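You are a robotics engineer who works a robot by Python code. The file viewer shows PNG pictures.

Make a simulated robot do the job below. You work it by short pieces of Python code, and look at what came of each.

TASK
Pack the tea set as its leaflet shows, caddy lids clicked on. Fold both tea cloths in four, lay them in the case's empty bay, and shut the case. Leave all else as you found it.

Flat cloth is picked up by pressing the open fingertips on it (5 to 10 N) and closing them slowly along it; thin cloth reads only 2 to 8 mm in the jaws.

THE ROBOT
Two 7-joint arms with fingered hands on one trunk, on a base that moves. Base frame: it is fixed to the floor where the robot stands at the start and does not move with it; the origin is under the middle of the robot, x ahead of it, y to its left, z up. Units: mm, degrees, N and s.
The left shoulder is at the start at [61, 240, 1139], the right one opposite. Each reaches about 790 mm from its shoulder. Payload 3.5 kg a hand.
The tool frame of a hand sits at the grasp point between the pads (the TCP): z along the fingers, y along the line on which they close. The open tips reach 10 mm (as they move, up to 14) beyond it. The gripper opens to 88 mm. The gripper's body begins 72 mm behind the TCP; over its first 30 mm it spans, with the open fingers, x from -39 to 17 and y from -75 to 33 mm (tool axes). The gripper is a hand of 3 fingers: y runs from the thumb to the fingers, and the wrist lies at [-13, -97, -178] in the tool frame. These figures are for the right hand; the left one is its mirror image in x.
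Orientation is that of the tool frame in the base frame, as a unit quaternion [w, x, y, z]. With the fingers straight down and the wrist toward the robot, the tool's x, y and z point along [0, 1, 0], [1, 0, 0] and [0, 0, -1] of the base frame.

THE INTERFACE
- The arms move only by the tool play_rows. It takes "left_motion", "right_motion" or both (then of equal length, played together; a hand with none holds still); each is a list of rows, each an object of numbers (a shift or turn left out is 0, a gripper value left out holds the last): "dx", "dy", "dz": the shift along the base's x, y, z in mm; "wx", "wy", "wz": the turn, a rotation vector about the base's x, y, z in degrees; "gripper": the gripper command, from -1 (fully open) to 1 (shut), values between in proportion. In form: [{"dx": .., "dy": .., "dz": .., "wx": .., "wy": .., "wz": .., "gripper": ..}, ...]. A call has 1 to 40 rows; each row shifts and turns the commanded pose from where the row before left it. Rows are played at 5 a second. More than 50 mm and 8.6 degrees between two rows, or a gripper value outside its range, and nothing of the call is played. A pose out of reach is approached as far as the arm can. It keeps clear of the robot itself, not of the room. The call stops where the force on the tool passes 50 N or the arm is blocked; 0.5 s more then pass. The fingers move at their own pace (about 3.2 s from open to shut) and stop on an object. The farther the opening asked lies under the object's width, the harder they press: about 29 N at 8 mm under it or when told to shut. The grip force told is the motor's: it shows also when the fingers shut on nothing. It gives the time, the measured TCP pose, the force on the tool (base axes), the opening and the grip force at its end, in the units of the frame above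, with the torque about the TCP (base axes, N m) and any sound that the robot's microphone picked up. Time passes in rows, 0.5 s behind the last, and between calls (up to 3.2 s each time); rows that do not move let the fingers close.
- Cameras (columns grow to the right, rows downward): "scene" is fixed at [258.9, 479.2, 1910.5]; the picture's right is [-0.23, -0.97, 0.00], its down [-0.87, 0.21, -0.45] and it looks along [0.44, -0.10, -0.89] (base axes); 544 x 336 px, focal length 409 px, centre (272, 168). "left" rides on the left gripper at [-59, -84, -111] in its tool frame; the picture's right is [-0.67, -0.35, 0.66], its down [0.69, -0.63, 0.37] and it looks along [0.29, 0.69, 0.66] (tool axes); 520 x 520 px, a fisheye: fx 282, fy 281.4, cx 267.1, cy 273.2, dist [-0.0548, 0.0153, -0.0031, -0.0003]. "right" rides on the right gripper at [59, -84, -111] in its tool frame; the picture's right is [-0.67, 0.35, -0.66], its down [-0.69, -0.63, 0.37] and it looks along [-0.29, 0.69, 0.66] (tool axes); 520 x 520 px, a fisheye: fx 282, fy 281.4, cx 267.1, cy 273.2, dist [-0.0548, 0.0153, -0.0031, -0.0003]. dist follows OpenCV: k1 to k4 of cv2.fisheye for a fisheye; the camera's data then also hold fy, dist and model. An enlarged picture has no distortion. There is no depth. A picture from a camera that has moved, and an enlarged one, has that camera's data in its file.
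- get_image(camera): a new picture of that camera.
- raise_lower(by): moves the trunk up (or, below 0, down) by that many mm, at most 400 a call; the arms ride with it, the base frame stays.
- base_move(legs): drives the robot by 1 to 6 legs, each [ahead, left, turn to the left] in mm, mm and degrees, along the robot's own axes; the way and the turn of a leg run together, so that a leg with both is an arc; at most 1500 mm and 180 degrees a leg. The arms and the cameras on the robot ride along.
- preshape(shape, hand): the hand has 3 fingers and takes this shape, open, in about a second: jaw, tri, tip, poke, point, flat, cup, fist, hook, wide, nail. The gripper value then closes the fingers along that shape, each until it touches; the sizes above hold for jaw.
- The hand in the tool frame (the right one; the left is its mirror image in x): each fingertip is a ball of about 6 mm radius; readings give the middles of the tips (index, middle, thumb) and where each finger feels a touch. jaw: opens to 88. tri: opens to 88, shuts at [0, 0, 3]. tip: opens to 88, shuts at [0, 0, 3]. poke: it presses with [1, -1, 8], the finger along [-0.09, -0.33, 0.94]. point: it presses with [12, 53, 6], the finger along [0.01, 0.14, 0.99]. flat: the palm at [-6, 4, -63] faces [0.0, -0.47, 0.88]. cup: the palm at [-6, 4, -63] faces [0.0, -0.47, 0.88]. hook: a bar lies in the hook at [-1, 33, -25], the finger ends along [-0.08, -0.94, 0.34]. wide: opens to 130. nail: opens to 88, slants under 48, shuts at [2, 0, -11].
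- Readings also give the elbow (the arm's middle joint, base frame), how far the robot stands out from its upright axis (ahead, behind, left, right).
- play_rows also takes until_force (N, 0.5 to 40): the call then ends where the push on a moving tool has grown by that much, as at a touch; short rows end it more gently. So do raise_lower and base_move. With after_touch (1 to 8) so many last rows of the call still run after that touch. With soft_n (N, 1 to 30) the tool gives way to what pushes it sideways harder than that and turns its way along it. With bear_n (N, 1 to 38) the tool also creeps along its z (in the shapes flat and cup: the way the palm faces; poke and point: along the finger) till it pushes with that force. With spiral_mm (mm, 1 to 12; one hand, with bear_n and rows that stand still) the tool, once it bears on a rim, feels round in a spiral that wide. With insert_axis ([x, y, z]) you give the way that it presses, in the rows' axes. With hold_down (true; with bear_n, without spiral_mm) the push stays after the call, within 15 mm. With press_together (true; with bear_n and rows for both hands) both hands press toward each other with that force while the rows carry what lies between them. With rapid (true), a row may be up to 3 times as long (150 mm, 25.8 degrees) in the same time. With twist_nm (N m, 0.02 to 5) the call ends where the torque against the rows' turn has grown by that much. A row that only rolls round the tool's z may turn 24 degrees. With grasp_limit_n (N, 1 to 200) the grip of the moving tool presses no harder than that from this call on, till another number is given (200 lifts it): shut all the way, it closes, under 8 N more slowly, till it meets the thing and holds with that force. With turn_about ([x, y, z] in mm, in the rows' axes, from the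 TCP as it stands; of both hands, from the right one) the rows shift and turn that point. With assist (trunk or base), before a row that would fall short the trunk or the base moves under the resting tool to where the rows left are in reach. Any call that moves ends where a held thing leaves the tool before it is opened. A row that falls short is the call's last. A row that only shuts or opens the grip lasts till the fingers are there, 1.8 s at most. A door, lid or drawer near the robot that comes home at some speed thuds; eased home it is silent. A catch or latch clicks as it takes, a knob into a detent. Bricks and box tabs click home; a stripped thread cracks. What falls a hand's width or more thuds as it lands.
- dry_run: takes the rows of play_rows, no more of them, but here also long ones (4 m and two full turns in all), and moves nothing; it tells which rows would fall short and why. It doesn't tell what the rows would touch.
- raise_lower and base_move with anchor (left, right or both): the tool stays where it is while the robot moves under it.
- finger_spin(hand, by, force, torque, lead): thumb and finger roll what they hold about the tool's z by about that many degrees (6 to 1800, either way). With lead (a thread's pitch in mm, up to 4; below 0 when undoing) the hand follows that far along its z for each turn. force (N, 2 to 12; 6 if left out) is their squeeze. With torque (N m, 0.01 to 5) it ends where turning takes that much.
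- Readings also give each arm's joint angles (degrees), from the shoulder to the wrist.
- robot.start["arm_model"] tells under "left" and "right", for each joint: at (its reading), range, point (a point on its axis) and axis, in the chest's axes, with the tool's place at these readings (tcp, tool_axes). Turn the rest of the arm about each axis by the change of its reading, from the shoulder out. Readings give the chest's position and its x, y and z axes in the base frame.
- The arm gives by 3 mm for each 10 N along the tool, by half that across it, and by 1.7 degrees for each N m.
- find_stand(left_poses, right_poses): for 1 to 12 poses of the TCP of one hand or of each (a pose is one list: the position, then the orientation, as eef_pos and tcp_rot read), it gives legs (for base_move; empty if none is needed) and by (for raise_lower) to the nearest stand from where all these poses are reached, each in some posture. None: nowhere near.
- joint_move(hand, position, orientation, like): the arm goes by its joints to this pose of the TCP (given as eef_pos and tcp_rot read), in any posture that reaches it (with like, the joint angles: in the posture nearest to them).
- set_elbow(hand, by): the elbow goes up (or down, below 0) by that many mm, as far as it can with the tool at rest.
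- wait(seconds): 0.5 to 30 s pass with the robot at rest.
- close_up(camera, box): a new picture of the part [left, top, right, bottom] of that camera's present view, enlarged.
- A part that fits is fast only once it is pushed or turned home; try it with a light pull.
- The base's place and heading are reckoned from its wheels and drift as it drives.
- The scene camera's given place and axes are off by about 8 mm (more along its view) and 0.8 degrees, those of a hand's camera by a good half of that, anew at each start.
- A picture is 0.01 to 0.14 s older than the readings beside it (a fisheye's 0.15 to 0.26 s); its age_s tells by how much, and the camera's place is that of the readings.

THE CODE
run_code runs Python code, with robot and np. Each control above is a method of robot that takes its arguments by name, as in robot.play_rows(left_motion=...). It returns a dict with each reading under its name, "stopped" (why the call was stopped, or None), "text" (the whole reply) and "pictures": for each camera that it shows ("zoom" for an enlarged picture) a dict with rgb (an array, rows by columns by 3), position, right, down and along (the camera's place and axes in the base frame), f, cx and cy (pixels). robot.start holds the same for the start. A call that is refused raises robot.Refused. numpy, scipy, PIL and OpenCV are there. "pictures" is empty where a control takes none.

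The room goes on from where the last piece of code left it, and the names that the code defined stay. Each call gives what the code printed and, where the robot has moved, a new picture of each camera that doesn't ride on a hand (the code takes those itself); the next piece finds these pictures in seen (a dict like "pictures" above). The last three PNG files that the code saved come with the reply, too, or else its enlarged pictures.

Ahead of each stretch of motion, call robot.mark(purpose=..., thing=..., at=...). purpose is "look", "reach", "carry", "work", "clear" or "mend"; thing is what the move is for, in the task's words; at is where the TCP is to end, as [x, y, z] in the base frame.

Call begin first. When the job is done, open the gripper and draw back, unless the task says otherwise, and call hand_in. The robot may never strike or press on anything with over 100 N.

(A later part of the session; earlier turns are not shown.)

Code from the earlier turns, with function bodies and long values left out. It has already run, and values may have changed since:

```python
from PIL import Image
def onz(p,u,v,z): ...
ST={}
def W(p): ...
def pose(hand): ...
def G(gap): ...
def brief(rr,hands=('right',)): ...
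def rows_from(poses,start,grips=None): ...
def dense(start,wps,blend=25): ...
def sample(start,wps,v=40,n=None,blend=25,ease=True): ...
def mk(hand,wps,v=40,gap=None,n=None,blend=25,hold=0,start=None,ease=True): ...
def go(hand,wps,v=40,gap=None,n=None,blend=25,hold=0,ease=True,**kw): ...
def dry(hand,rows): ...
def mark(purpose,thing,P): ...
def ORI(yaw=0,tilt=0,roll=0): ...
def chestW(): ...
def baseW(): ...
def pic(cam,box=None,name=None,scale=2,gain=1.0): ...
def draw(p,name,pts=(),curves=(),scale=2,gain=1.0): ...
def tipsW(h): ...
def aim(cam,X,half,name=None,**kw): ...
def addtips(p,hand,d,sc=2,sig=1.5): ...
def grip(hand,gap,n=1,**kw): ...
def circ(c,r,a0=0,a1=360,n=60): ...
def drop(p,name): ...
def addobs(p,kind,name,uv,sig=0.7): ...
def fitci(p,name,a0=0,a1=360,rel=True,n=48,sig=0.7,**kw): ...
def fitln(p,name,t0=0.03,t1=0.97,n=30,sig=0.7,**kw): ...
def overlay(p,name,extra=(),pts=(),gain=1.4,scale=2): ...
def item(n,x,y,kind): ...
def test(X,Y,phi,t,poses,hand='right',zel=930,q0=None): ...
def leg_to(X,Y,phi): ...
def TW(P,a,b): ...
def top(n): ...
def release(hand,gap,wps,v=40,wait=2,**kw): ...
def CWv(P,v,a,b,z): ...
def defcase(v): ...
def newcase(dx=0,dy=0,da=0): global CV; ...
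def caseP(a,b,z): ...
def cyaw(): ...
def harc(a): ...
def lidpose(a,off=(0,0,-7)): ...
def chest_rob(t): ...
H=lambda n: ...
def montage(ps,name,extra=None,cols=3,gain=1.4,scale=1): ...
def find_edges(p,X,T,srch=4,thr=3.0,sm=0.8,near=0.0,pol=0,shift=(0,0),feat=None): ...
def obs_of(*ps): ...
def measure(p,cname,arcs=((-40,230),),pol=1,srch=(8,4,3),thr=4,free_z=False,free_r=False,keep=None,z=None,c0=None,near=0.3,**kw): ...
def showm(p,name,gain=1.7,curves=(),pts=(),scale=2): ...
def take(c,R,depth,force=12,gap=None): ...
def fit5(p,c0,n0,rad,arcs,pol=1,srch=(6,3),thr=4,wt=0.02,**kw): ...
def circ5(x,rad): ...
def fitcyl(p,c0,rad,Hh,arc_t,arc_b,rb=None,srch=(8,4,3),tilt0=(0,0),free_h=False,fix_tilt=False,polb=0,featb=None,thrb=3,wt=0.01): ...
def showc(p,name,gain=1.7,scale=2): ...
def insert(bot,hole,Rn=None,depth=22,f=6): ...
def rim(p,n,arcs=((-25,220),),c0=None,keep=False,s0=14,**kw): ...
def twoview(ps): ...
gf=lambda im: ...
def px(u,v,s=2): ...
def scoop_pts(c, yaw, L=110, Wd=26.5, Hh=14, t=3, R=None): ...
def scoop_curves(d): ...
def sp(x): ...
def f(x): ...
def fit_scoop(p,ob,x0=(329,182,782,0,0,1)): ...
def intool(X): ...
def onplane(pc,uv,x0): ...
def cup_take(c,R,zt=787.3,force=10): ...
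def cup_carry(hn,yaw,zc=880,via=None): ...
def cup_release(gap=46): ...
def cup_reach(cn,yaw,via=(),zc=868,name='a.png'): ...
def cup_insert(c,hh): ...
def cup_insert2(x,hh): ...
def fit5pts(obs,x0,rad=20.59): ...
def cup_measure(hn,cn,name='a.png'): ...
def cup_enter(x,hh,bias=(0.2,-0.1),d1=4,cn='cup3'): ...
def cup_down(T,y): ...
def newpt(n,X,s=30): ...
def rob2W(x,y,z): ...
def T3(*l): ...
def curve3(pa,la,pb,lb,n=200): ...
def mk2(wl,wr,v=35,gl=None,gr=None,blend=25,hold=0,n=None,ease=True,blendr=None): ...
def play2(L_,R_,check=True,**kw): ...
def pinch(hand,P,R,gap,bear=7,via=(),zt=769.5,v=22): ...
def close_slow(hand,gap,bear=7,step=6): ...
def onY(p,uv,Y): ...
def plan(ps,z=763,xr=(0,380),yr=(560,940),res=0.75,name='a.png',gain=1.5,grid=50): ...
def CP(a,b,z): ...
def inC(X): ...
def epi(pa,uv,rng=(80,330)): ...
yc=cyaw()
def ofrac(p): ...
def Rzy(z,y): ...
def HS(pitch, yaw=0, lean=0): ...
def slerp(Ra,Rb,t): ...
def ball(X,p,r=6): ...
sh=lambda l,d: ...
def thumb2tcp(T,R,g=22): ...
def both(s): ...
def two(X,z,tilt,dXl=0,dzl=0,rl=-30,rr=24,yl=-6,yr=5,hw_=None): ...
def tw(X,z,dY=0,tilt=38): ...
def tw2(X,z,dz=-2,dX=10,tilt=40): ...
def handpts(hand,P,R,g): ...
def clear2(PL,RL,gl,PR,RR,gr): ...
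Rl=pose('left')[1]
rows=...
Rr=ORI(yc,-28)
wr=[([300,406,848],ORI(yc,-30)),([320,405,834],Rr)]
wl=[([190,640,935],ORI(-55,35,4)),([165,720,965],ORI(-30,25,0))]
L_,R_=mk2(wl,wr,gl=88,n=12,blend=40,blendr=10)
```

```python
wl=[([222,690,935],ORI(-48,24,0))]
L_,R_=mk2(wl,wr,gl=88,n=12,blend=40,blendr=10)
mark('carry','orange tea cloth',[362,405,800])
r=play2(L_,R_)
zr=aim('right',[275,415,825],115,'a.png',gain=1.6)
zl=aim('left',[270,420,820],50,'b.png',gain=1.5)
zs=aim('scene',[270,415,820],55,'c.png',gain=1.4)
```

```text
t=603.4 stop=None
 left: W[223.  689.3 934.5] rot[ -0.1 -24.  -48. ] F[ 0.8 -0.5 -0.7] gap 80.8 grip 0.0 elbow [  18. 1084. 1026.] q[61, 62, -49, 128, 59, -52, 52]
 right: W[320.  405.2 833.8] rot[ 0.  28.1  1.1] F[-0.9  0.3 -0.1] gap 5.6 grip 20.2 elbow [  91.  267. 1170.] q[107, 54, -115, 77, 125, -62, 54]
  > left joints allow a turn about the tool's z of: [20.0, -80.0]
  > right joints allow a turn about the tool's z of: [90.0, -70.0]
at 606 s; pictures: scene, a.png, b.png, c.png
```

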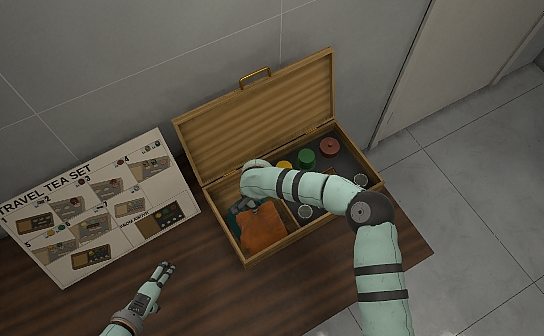

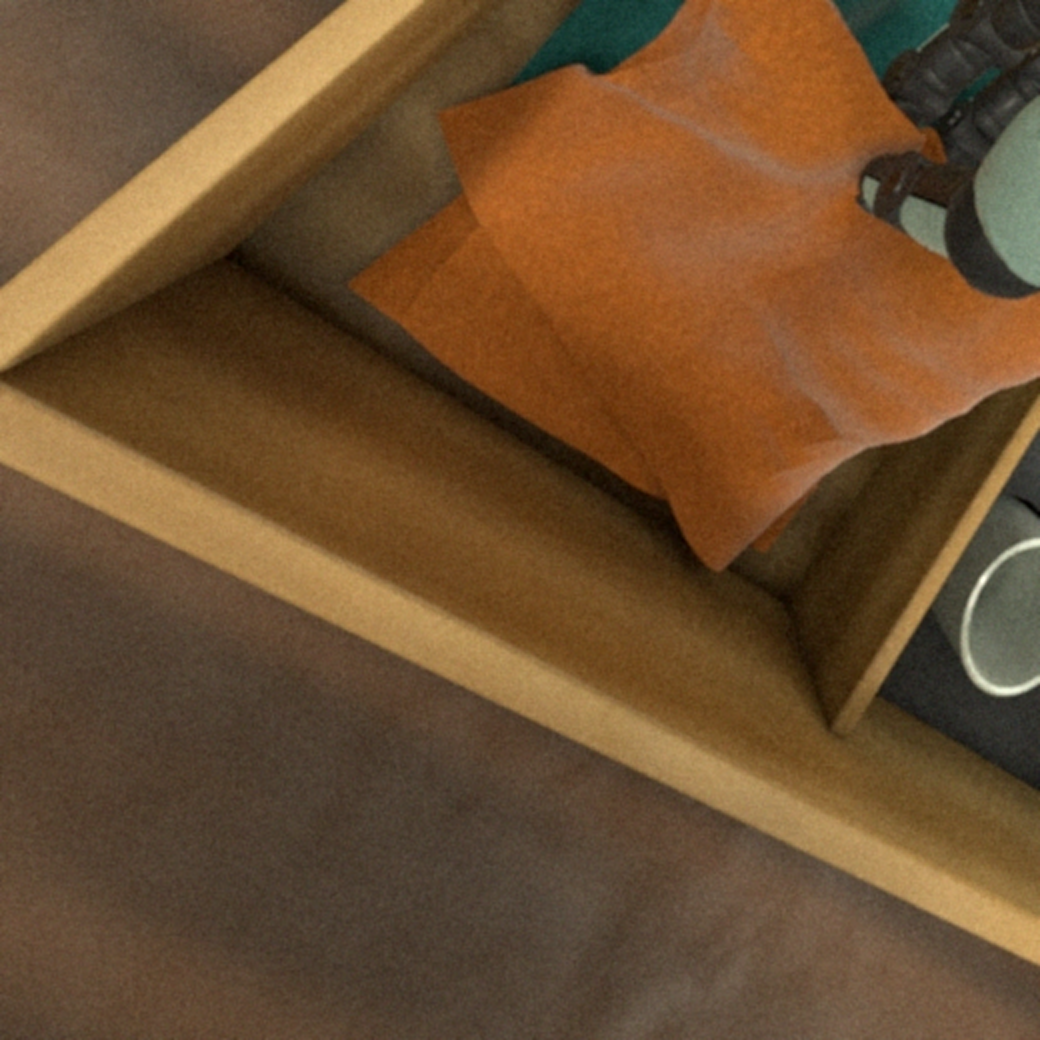

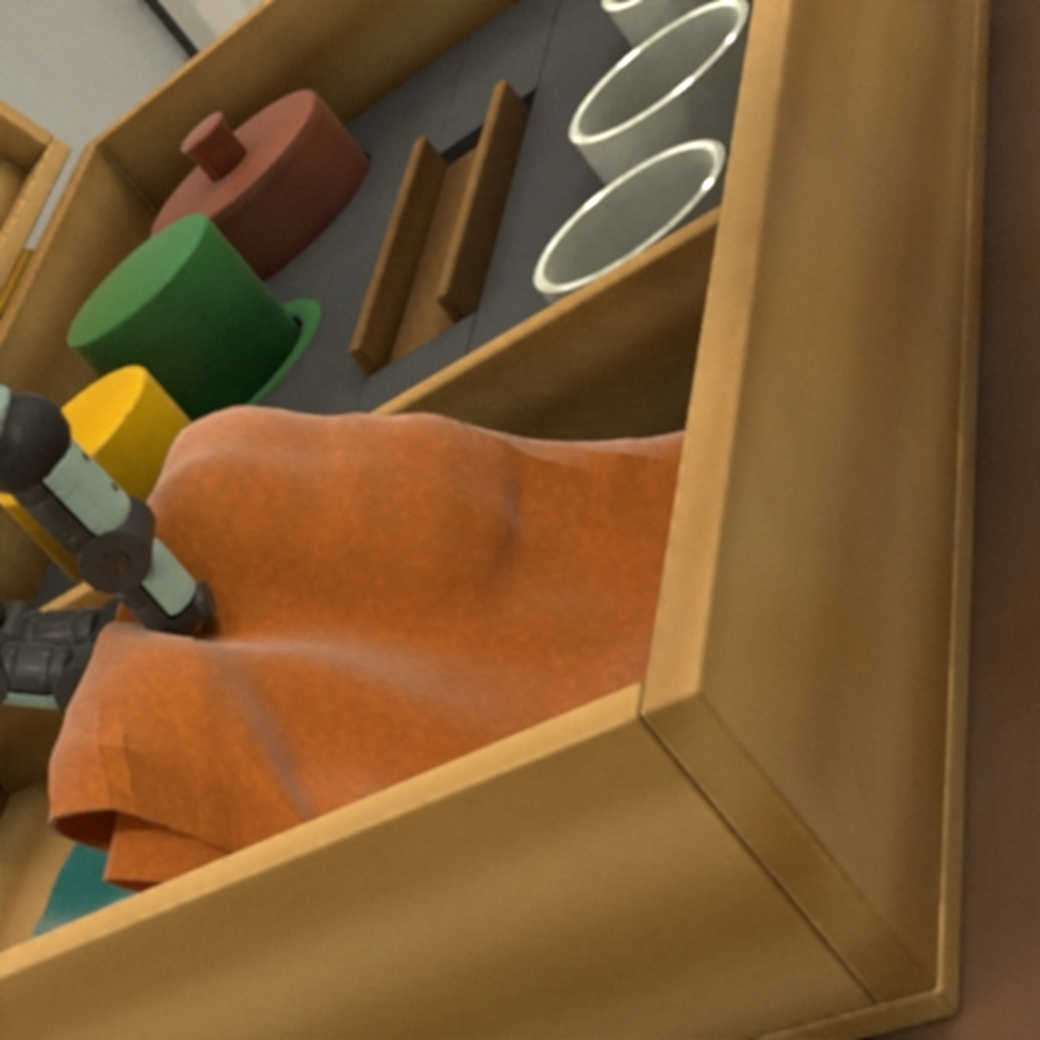

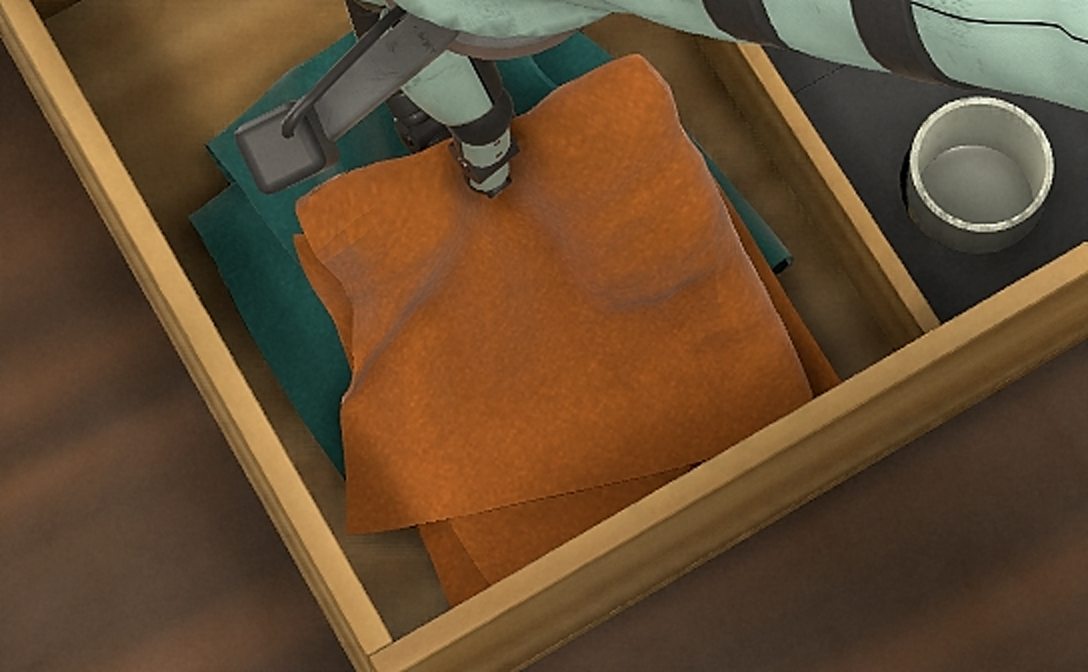

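```python
mark('carry','orange tea cloth',[357,405,800])
r=go('right',[([343,405,818],Rr),([357,405,800],Rr)],v=9,blend=12,until_force=6)
zr=aim('right',[300,415,785],110,'a.png',gain=1.7)
zl=aim('left',[300,420,800],50,'b.png',gain=1.5)
zs=aim('scene',[310,415,800],55,'c.png',gain=1.4)
```

```text
t=608.9 stop=None
 right: W[357.3 404.9 800.1] rot[ 0.  28.1  1.1] F[-2.8  0.  -1.2] gap 5.6 grip 20.2 elbow [ 109.  296. 1126.] q[100, 45, -111, 60, 128, -64, 46]
  > right joints allow a turn about the tool's z of: [60.0, -50.0]
at 611 s; pictures: scene, a.png, b.png, c.png
```

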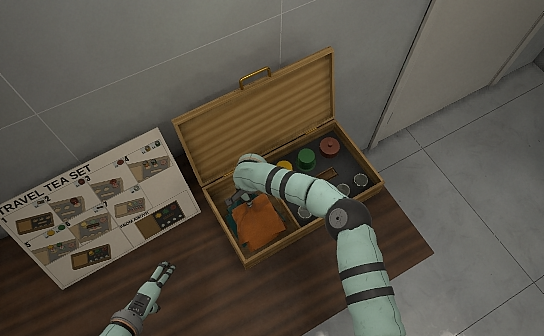

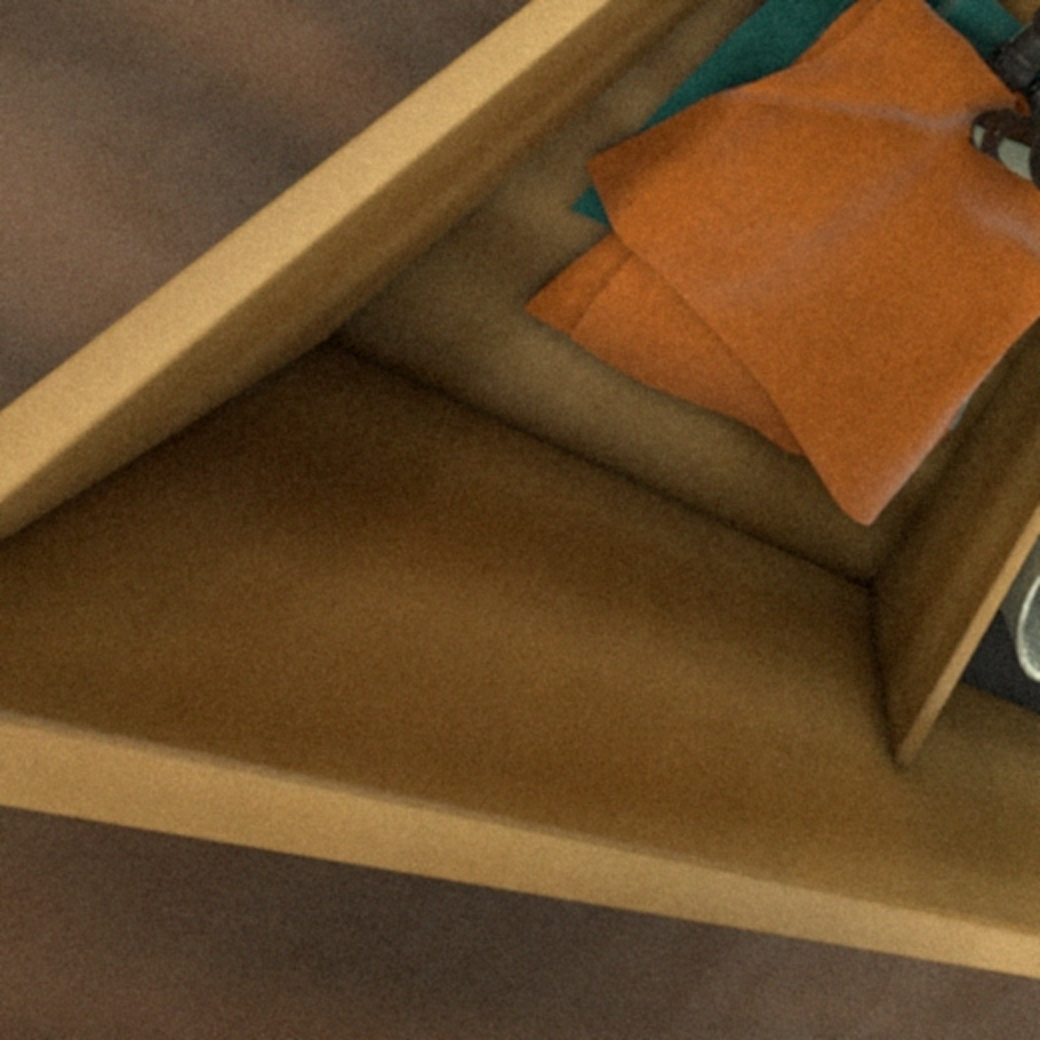

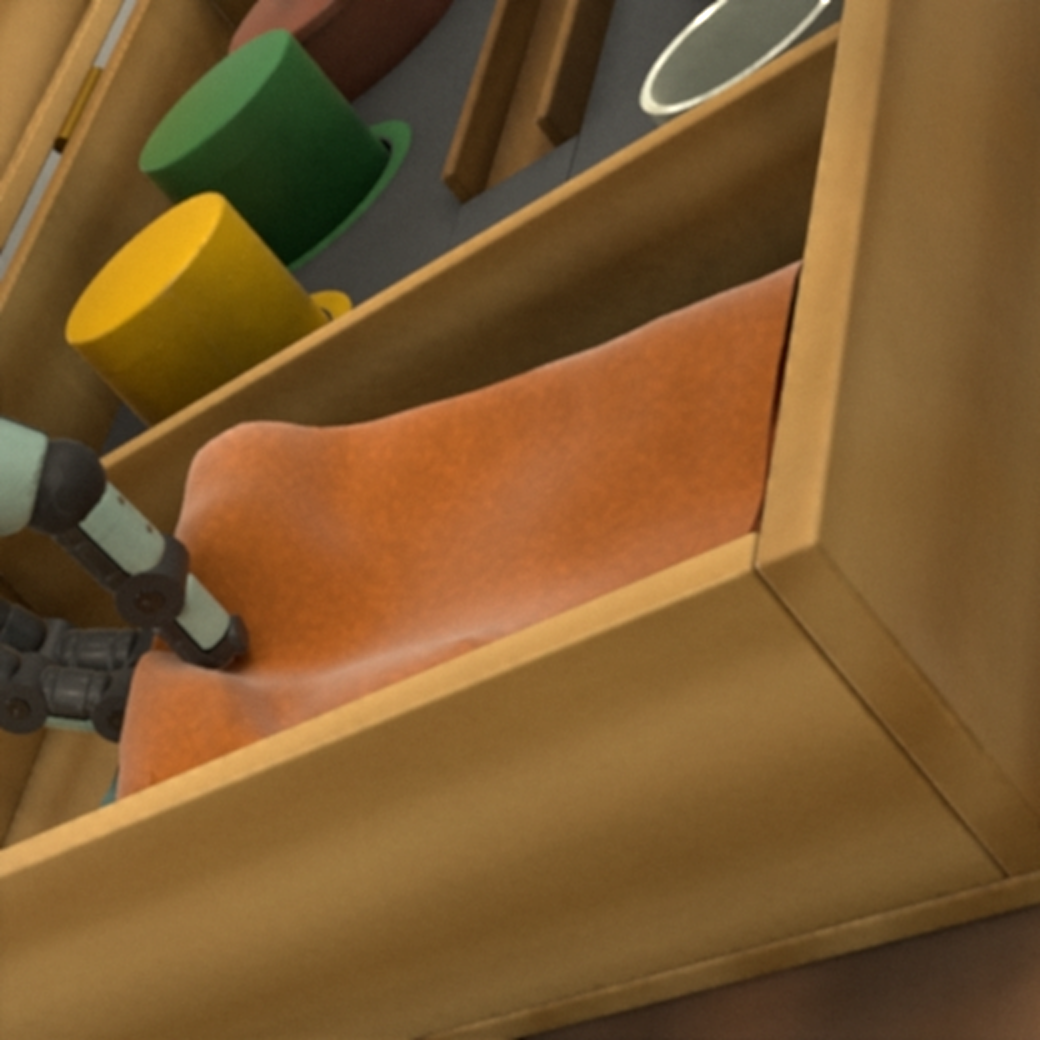

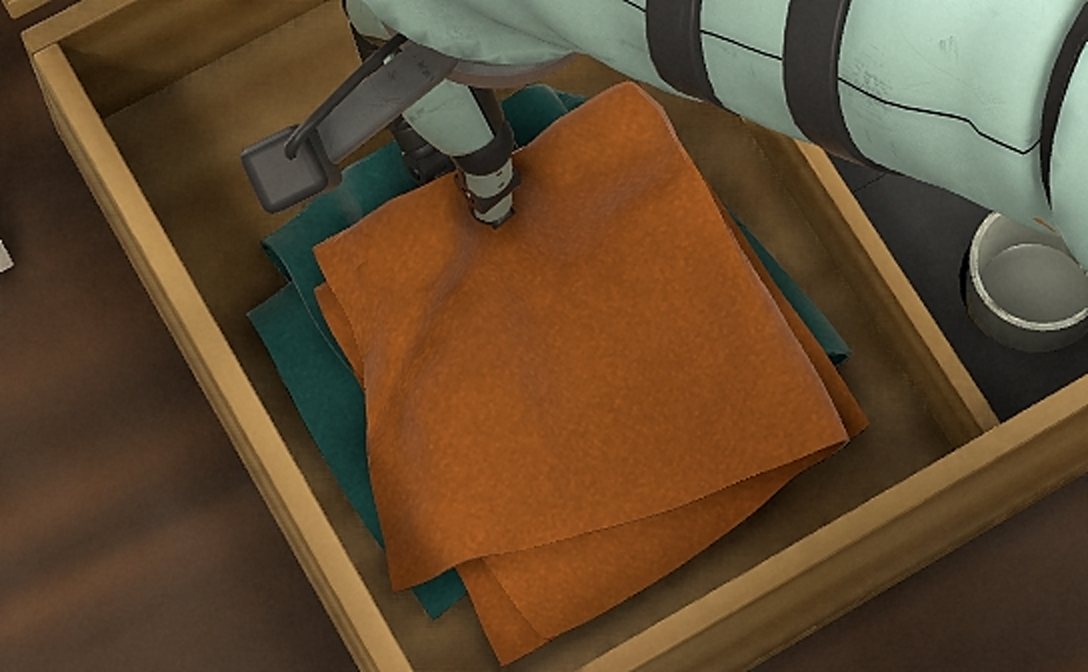

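```python
for k,l in {'A':[(zr,(587,162)),(zs,(394,590))],'B':[(zr,(571,337)),(zs,(545,640))],'C':[(zr,(526,306)),(zs,(505,665))],'fold':[(zr,(865,524)),(zs,(848,440))]}.items():
    X,e=T3(*l); print(k,X.round(1),np.round(e,1))
print(lidpose(108.5)[0],lidpose(1.6)[0])
mark('clear','orange tea cloth',[372,398,900])
r=release('right',24,[([366,405,818],Rr),([372,404,850],ORI(yc,-24)),([372,392,905],ORI(yc,-14))],v=20,wait=2,blend=15)
zr=aim('right',[310,415,785],95,'a.png',gain=1.7)
zl=aim('left',[320,420,800],50,'b.png',gain=1.5)
zs=aim('scene',[320,415,790],55,'c.png',gain=1.4)
```

```text
A [275.1 481.  766.3] [1.3 1.3]
B [240.6 450.  770. ] [1.9 1.9]
C [240.3 463.6 767.8] [1.4 1.4]
fold [246.1 349.2 786. ] [1.4 1.4]
[ 553.79375974  278.43915284 1090.46890603] [187.27867864 271.14788539 834.270926  ]
t=614.2 stop=None
 right: W[371.6 391.4 905.5] rot[-0.1 14.1  1.1] F[-1.   0.5 -1. ] gap 24.2 grip 0.1 elbow [  76.  256. 1203.] q[113, 58, -114, 77, 116, -57, 55]
  > right joints allow a turn about the tool's z of: [90.0, -70.0]
at 616 s; pictures: scene, a.png, b.png, c.png
```

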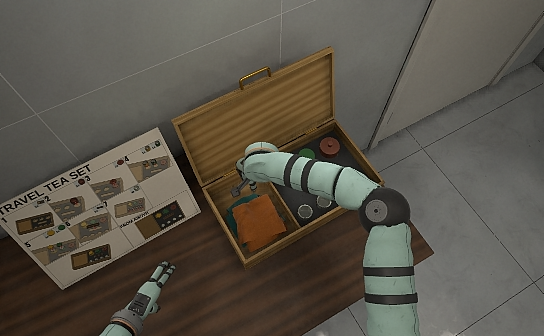

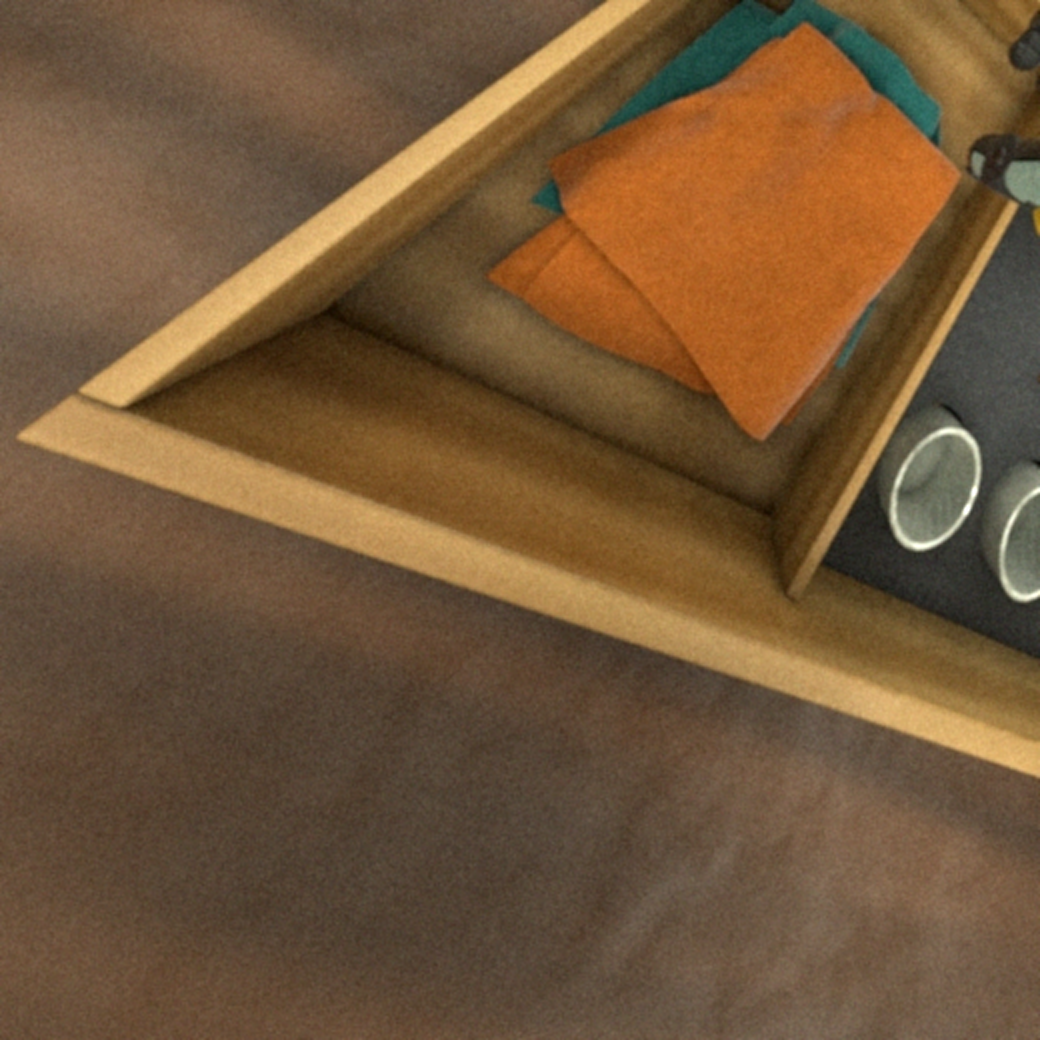

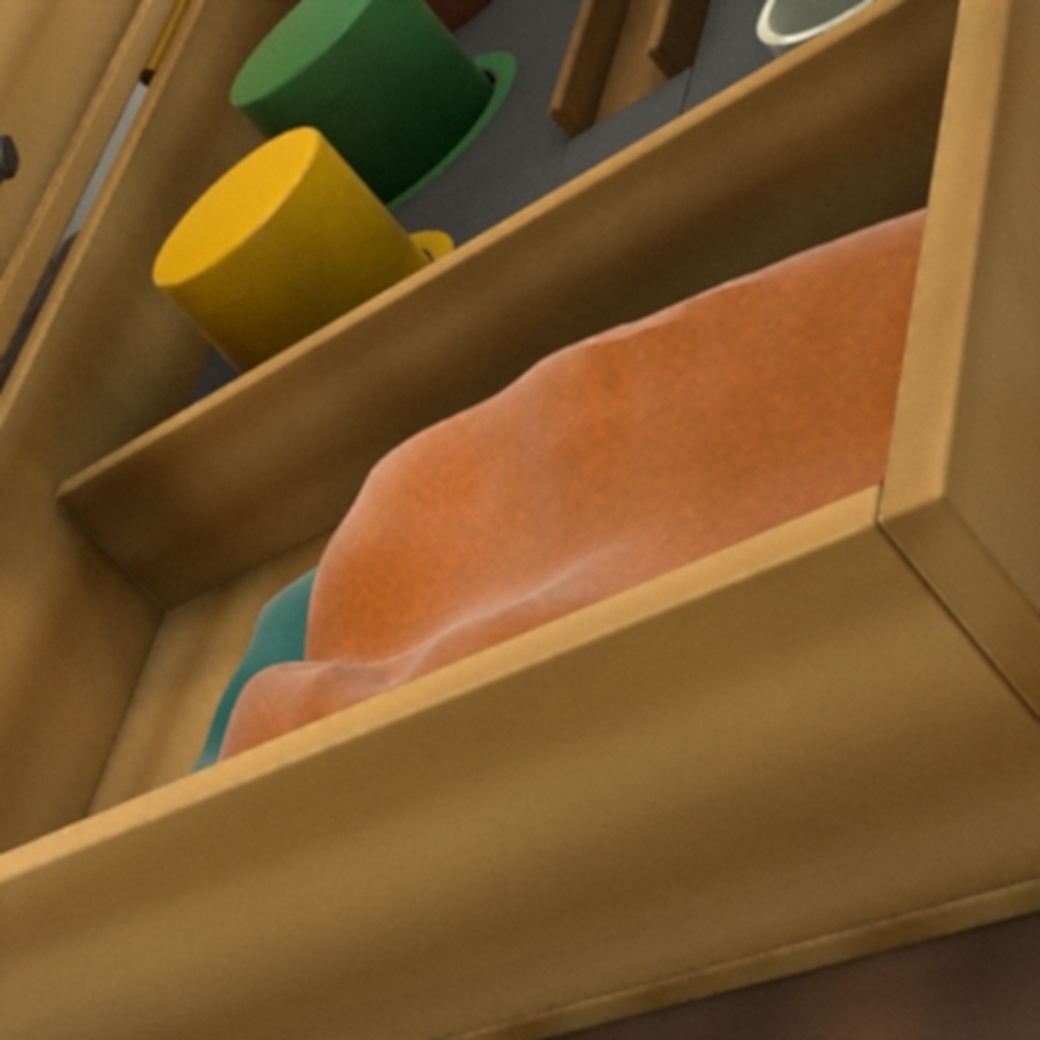

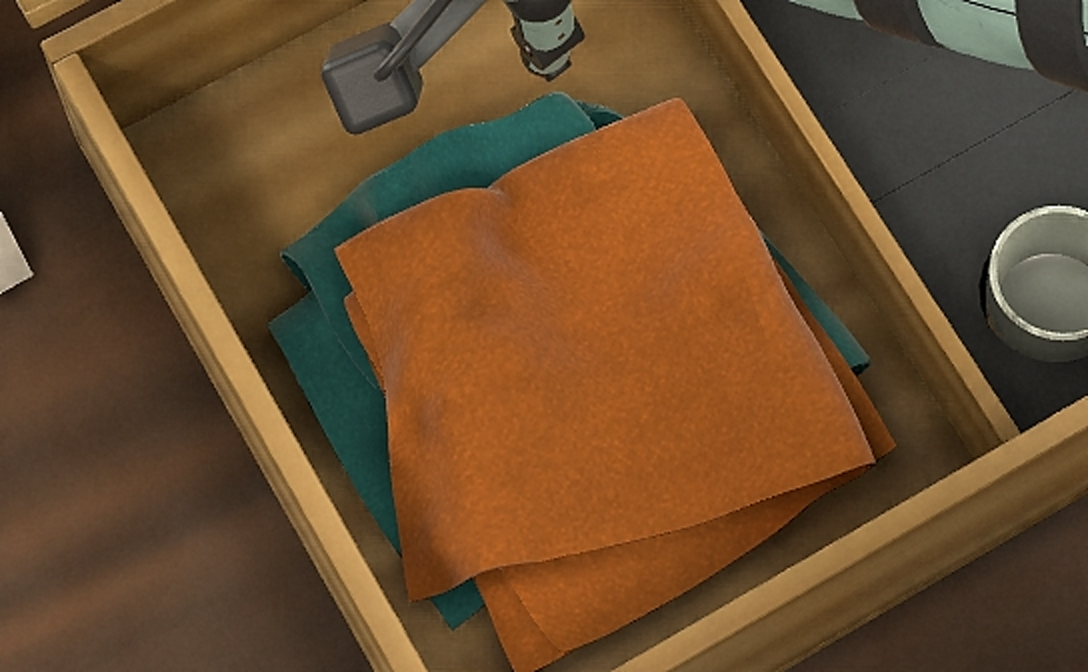

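```python
zr=aim('right',[285,440,775],50,'a.png',gain=1.8)
zs=aim('scene',[285,440,775],45,'c.png',gain=1.4)
im=Image.open('c.png'); 
zs2=aim('scene',[300,420,775],45,gain=1.4)
plan([zr,zs2],z=775,xr=(210,420),yr=(320,505),res=0.25,name='b.png',gain=1.6,grid=20)
print(zr['position'],W(zr)['position'])
```

```text
[ 652.1  438.7 1033.3] [ 318.1487097   449.08907042 1034.95370384]
at 620 s; pictures: a.png, c.png, b.png
```

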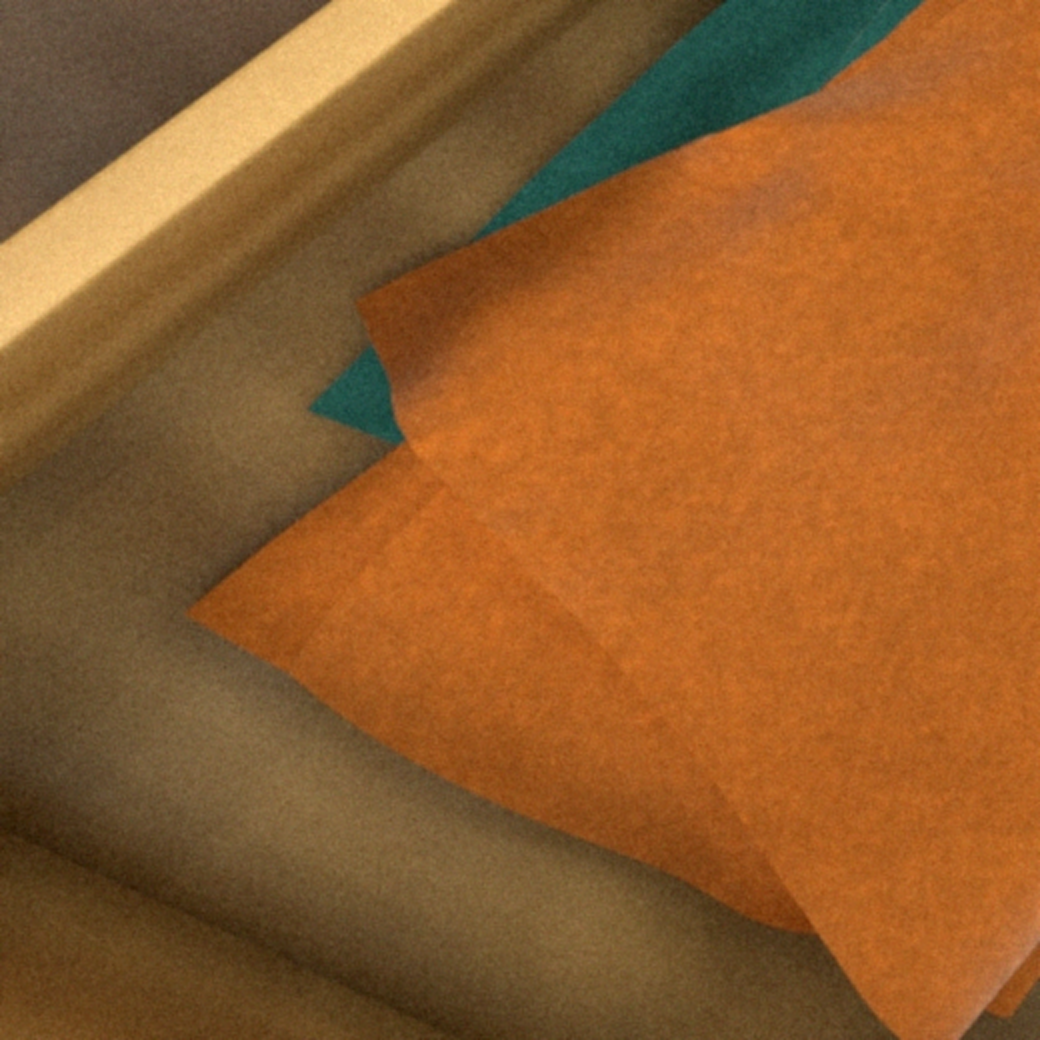

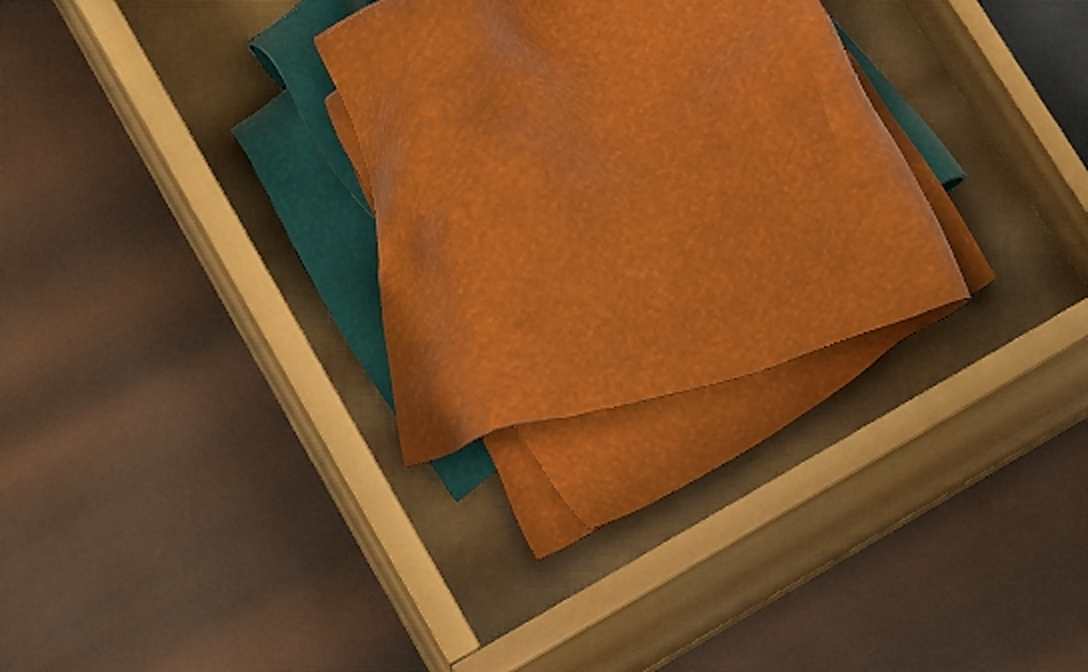

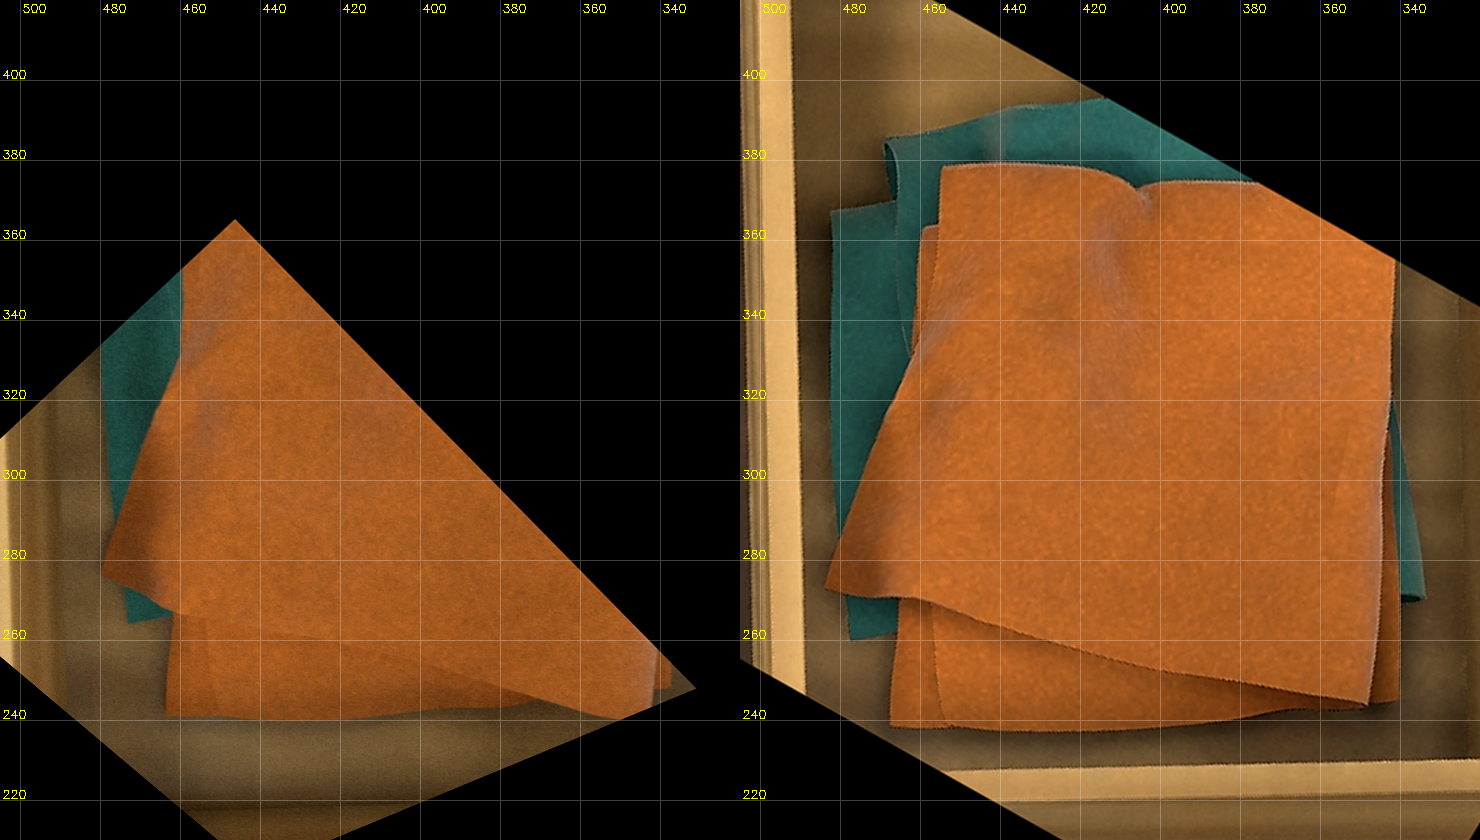

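```python
print(ST['right_fingertips'],ST['left_fingertips'],ST['left_finger_gap'])
Rs=ORI(9,1.5,16)
Tth=np.array([285,470,774.5])
Ps=Tth-Rs@np.array([0,-30.5,3]); print(Ps)
for nm,t in (('index',[5,30.5,3]),('middle',[-9,30.5,3]),('DIP',[5,50,-12]),('knuckle',[6,58,-42]),('palm',[20,0,-60]),('body',[17,33,-72]),('cam',[59,-84,-111])): print(nm,(Ps+Rs@np.array(t)).round(1))
mark('reach','orange tea cloth (its top corner)',Ps)
wps=[([330,450,870],slerp(pose('right')[1],Rs,0.8)),(Ps+[0,-4,45],Rs),(Ps+[0,-2,26],Rs)]
rows=mk('right',wps,v=22,gap=49,blend=20); dry('right',rows)
```

```text
[[4.8, 18.2, 2.8], [-8.0, 17.4, 3.8], [0.0, -19.2, 2.2]] [[-5.5, 49.4, 2.2], [9.1, 50.4, 3.7], [-0.3, -49.8, 0.7]] 80.8
[315.16896972 473.94107575 778.18119381]
index [344.4 484.3 777.5]
middle [346.6 471.  773.6]
DIP [364.  483.2 792.4]
knuckle [372.3 477.1 821.7]
palm [313.1 476.3 841.3]
body [346.4 475.3 852.9]
cam [225.  486.1 898.9]
every row is in reach
right fingertips at the last pose, as now bent (base frame): [[662.0, 472.0, 803.0], [667.0, 459.0, 799.0], [629.0, 453.0, 801.0]]
at 620 s; pictures: scene
```

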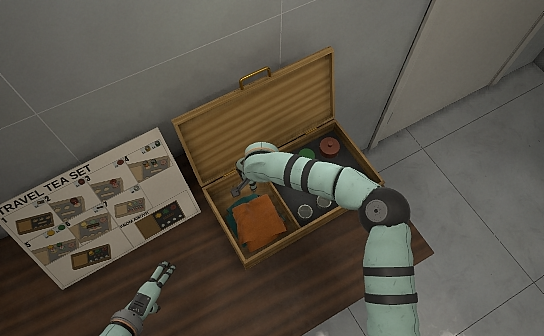

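```python
r=brief(robot.play_rows(right_motion=rows,until_force=None) if False else robot.play_rows(right_motion=rows))
print(ST['right_fingertips'],tipsW('right'))
zr=aim('right',[305,462,778],75,'a.png',gain=1.8)
zs=aim('scene',[305,450,780],45,'c.png',gain=1.4)
zl=aim('left',[310,470,800],45,'b.png',gain=1.5)
```

```text
t=624.8 stop=None
 right: W[315.1 471.6 803.7] rot[15.8 -1.2  8.7] F[-1.2  0.2 -1.7] gap 47.6 grip 0.1 elbow [  64.  215. 1130.] q[94, 62, -106, 100, 54, -30, 96]
  > right joints allow a turn about the tool's z of: [120.0, -120.0]
[[4.9, 31.4, 2.9], [-8.6, 30.8, 3.2], [0.0, -30.9, 2.8]] [array([345.29956192, 481.77636808, 802.90342076]), array([346.74927778, 468.94089931, 798.92233229]), array([284.48185701, 467.63256338, 800.35988831])]
at 627 s; pictures: scene, a.png, c.png, b.png
```

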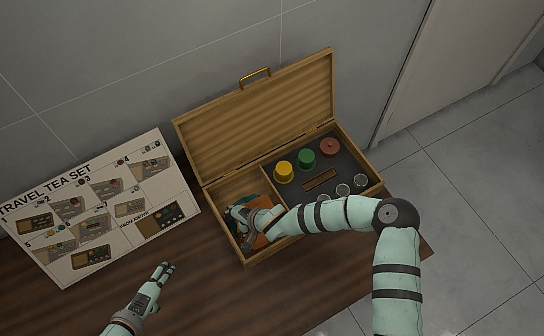

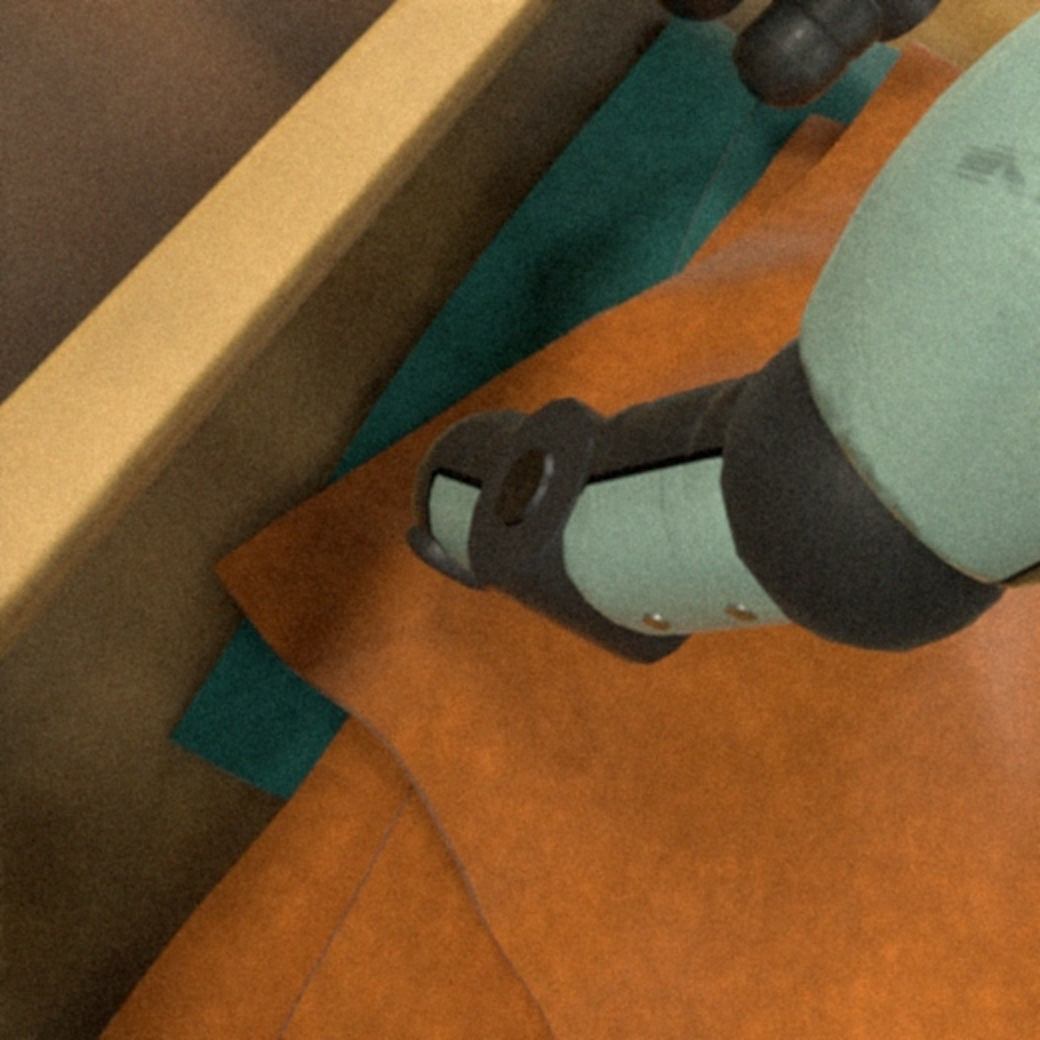

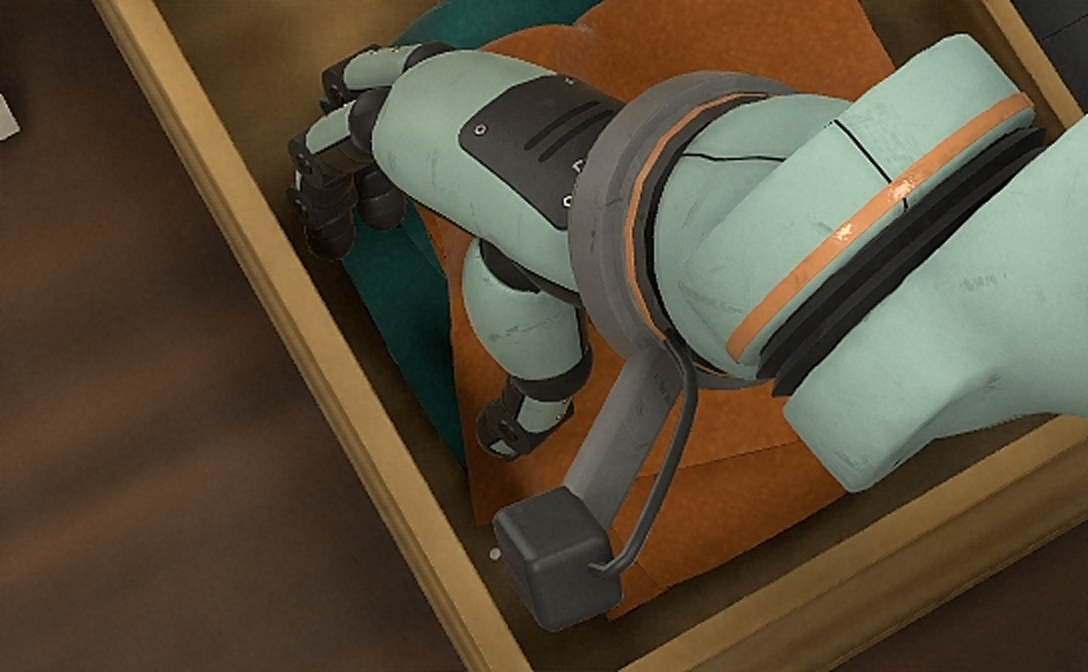

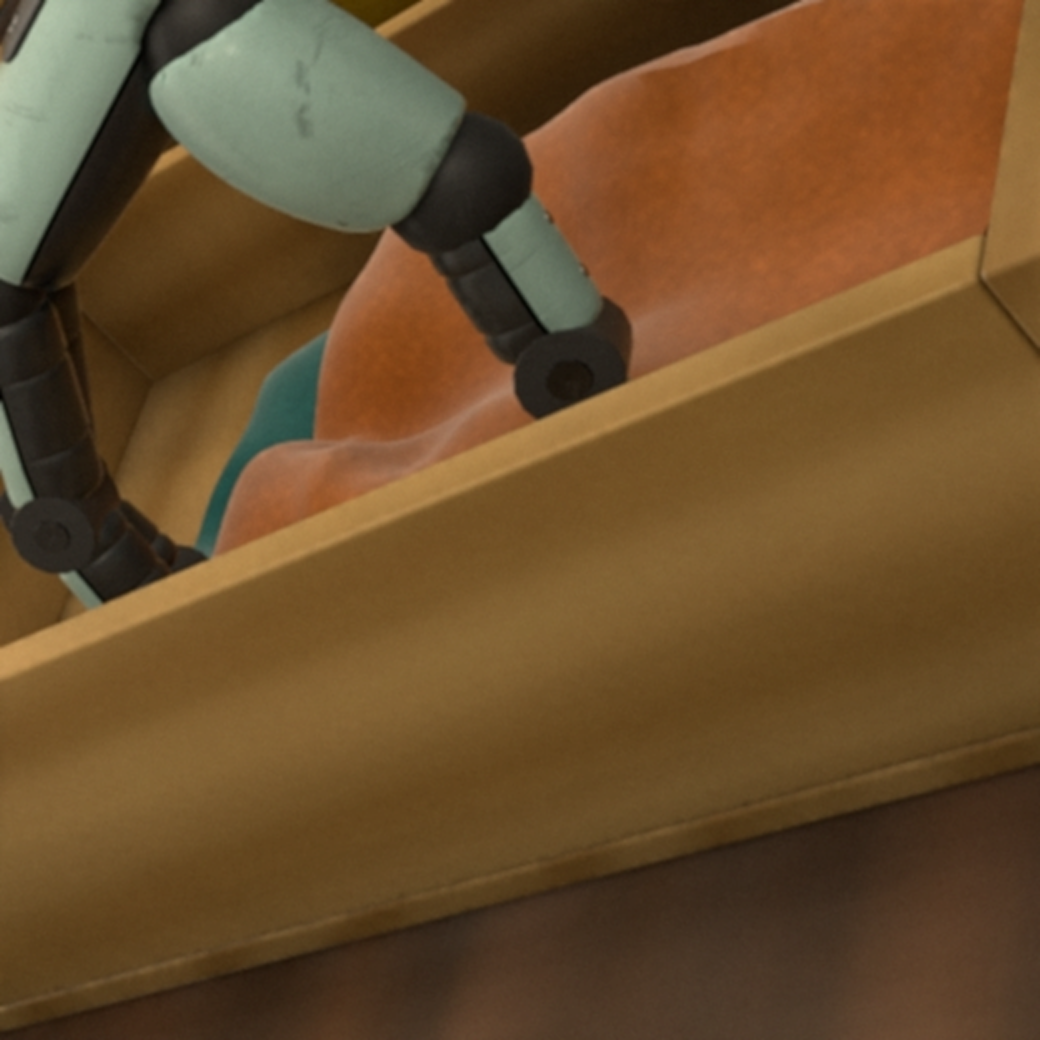

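```python
plan([zr],z=769,xr=(240,390),yr=(430,505),res=0.15,name='b.png',gain=1.8,grid=10)
for nm,uv in (('A',(215,568)),('teal corner',(171,738)),('L3 edge @teal',(288,797)),('L1 edge x teal edge',(333,482))):
    print(nm,onz(W(zr),*px(*uv),767).round(1))
print('floor-wall',onz(W(zr),*px(440,250),763).round(1))
```

```text
A [277.2 479.5 767. ]
teal corner [264.2 472.8 767. ]
L3 edge @teal [266.8 461.1 767. ]
L1 edge x teal edge [290.7 475.8 767. ]
floor-wall [320.9 483.  763. ]
at 627 s; pictures: b.png
```

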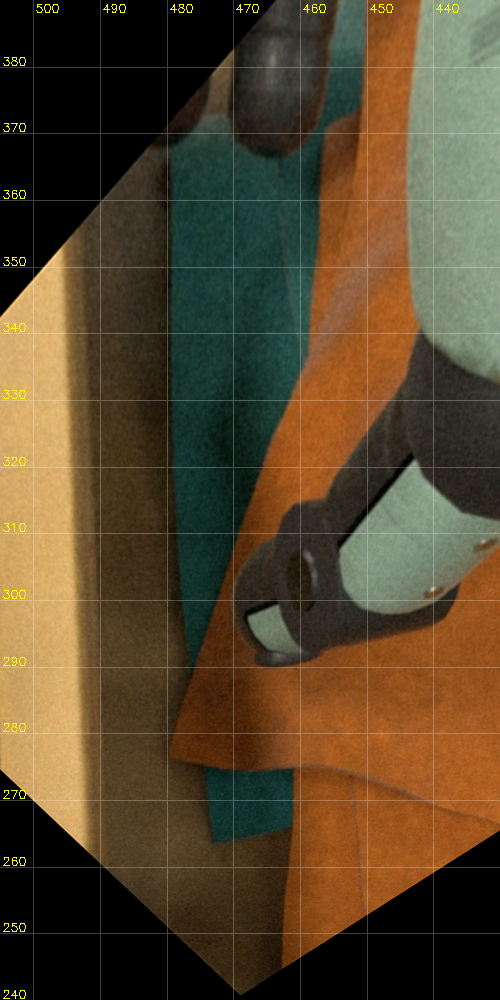

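```python
mark('work','orange tea cloth (square its top corner)',[315,473.5,777])
Rs=pose('right')[1]
rows=mk('right',[([314.8,473.5,792],Rs),([314.8,473.5,783],Rs)],n=4,blend=3,ease=False)+[dict(dz=-1.5)]*8
r=brief(robot.play_rows(right_motion=rows,until_force=5))
print(tipsW('right')); print([l for l in r['text'].split('\n') if 'right' in l and ('touch' in l or 'feel' in l)])
zr=aim('right',[305,462,772],85,'a.png',gain=1.8)
plan([zr],z=768,xr=(235,385),yr=(430,505),res=0.15,name='b.png',gain=1.8,grid=10)
```

```text
t=629.5 stop=stopped in row 10 (right hand): the force on the tool changed by as much as was asked; the commanded pose now lies on the row's line, as far along as the tool got
 right: W[315.2 473.5 778.5] rot[15.7 -1.4  8.8] F[-1.4  0.7  0.4] gap 48.4 grip 0.2 elbow [  67.  217. 1107.] q[90, 60, -103, 98, 49, -30, 98]
  > right joints allow a turn about the tool's z of: [120.0, -110.0]
  > stopped in row 10 (right hand): the force on the tool changed by as much as was asked; the commanded pose now lies on the row's line, as far along as the tool got
[array([345.42073689, 483.72720351, 777.82141649]), array([346.38942878, 470.26671033, 773.90647599]), array([284.62999667, 469.51406704, 775.03167539])]
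[]
at 630 s; pictures: scene, a.png, b.png
```

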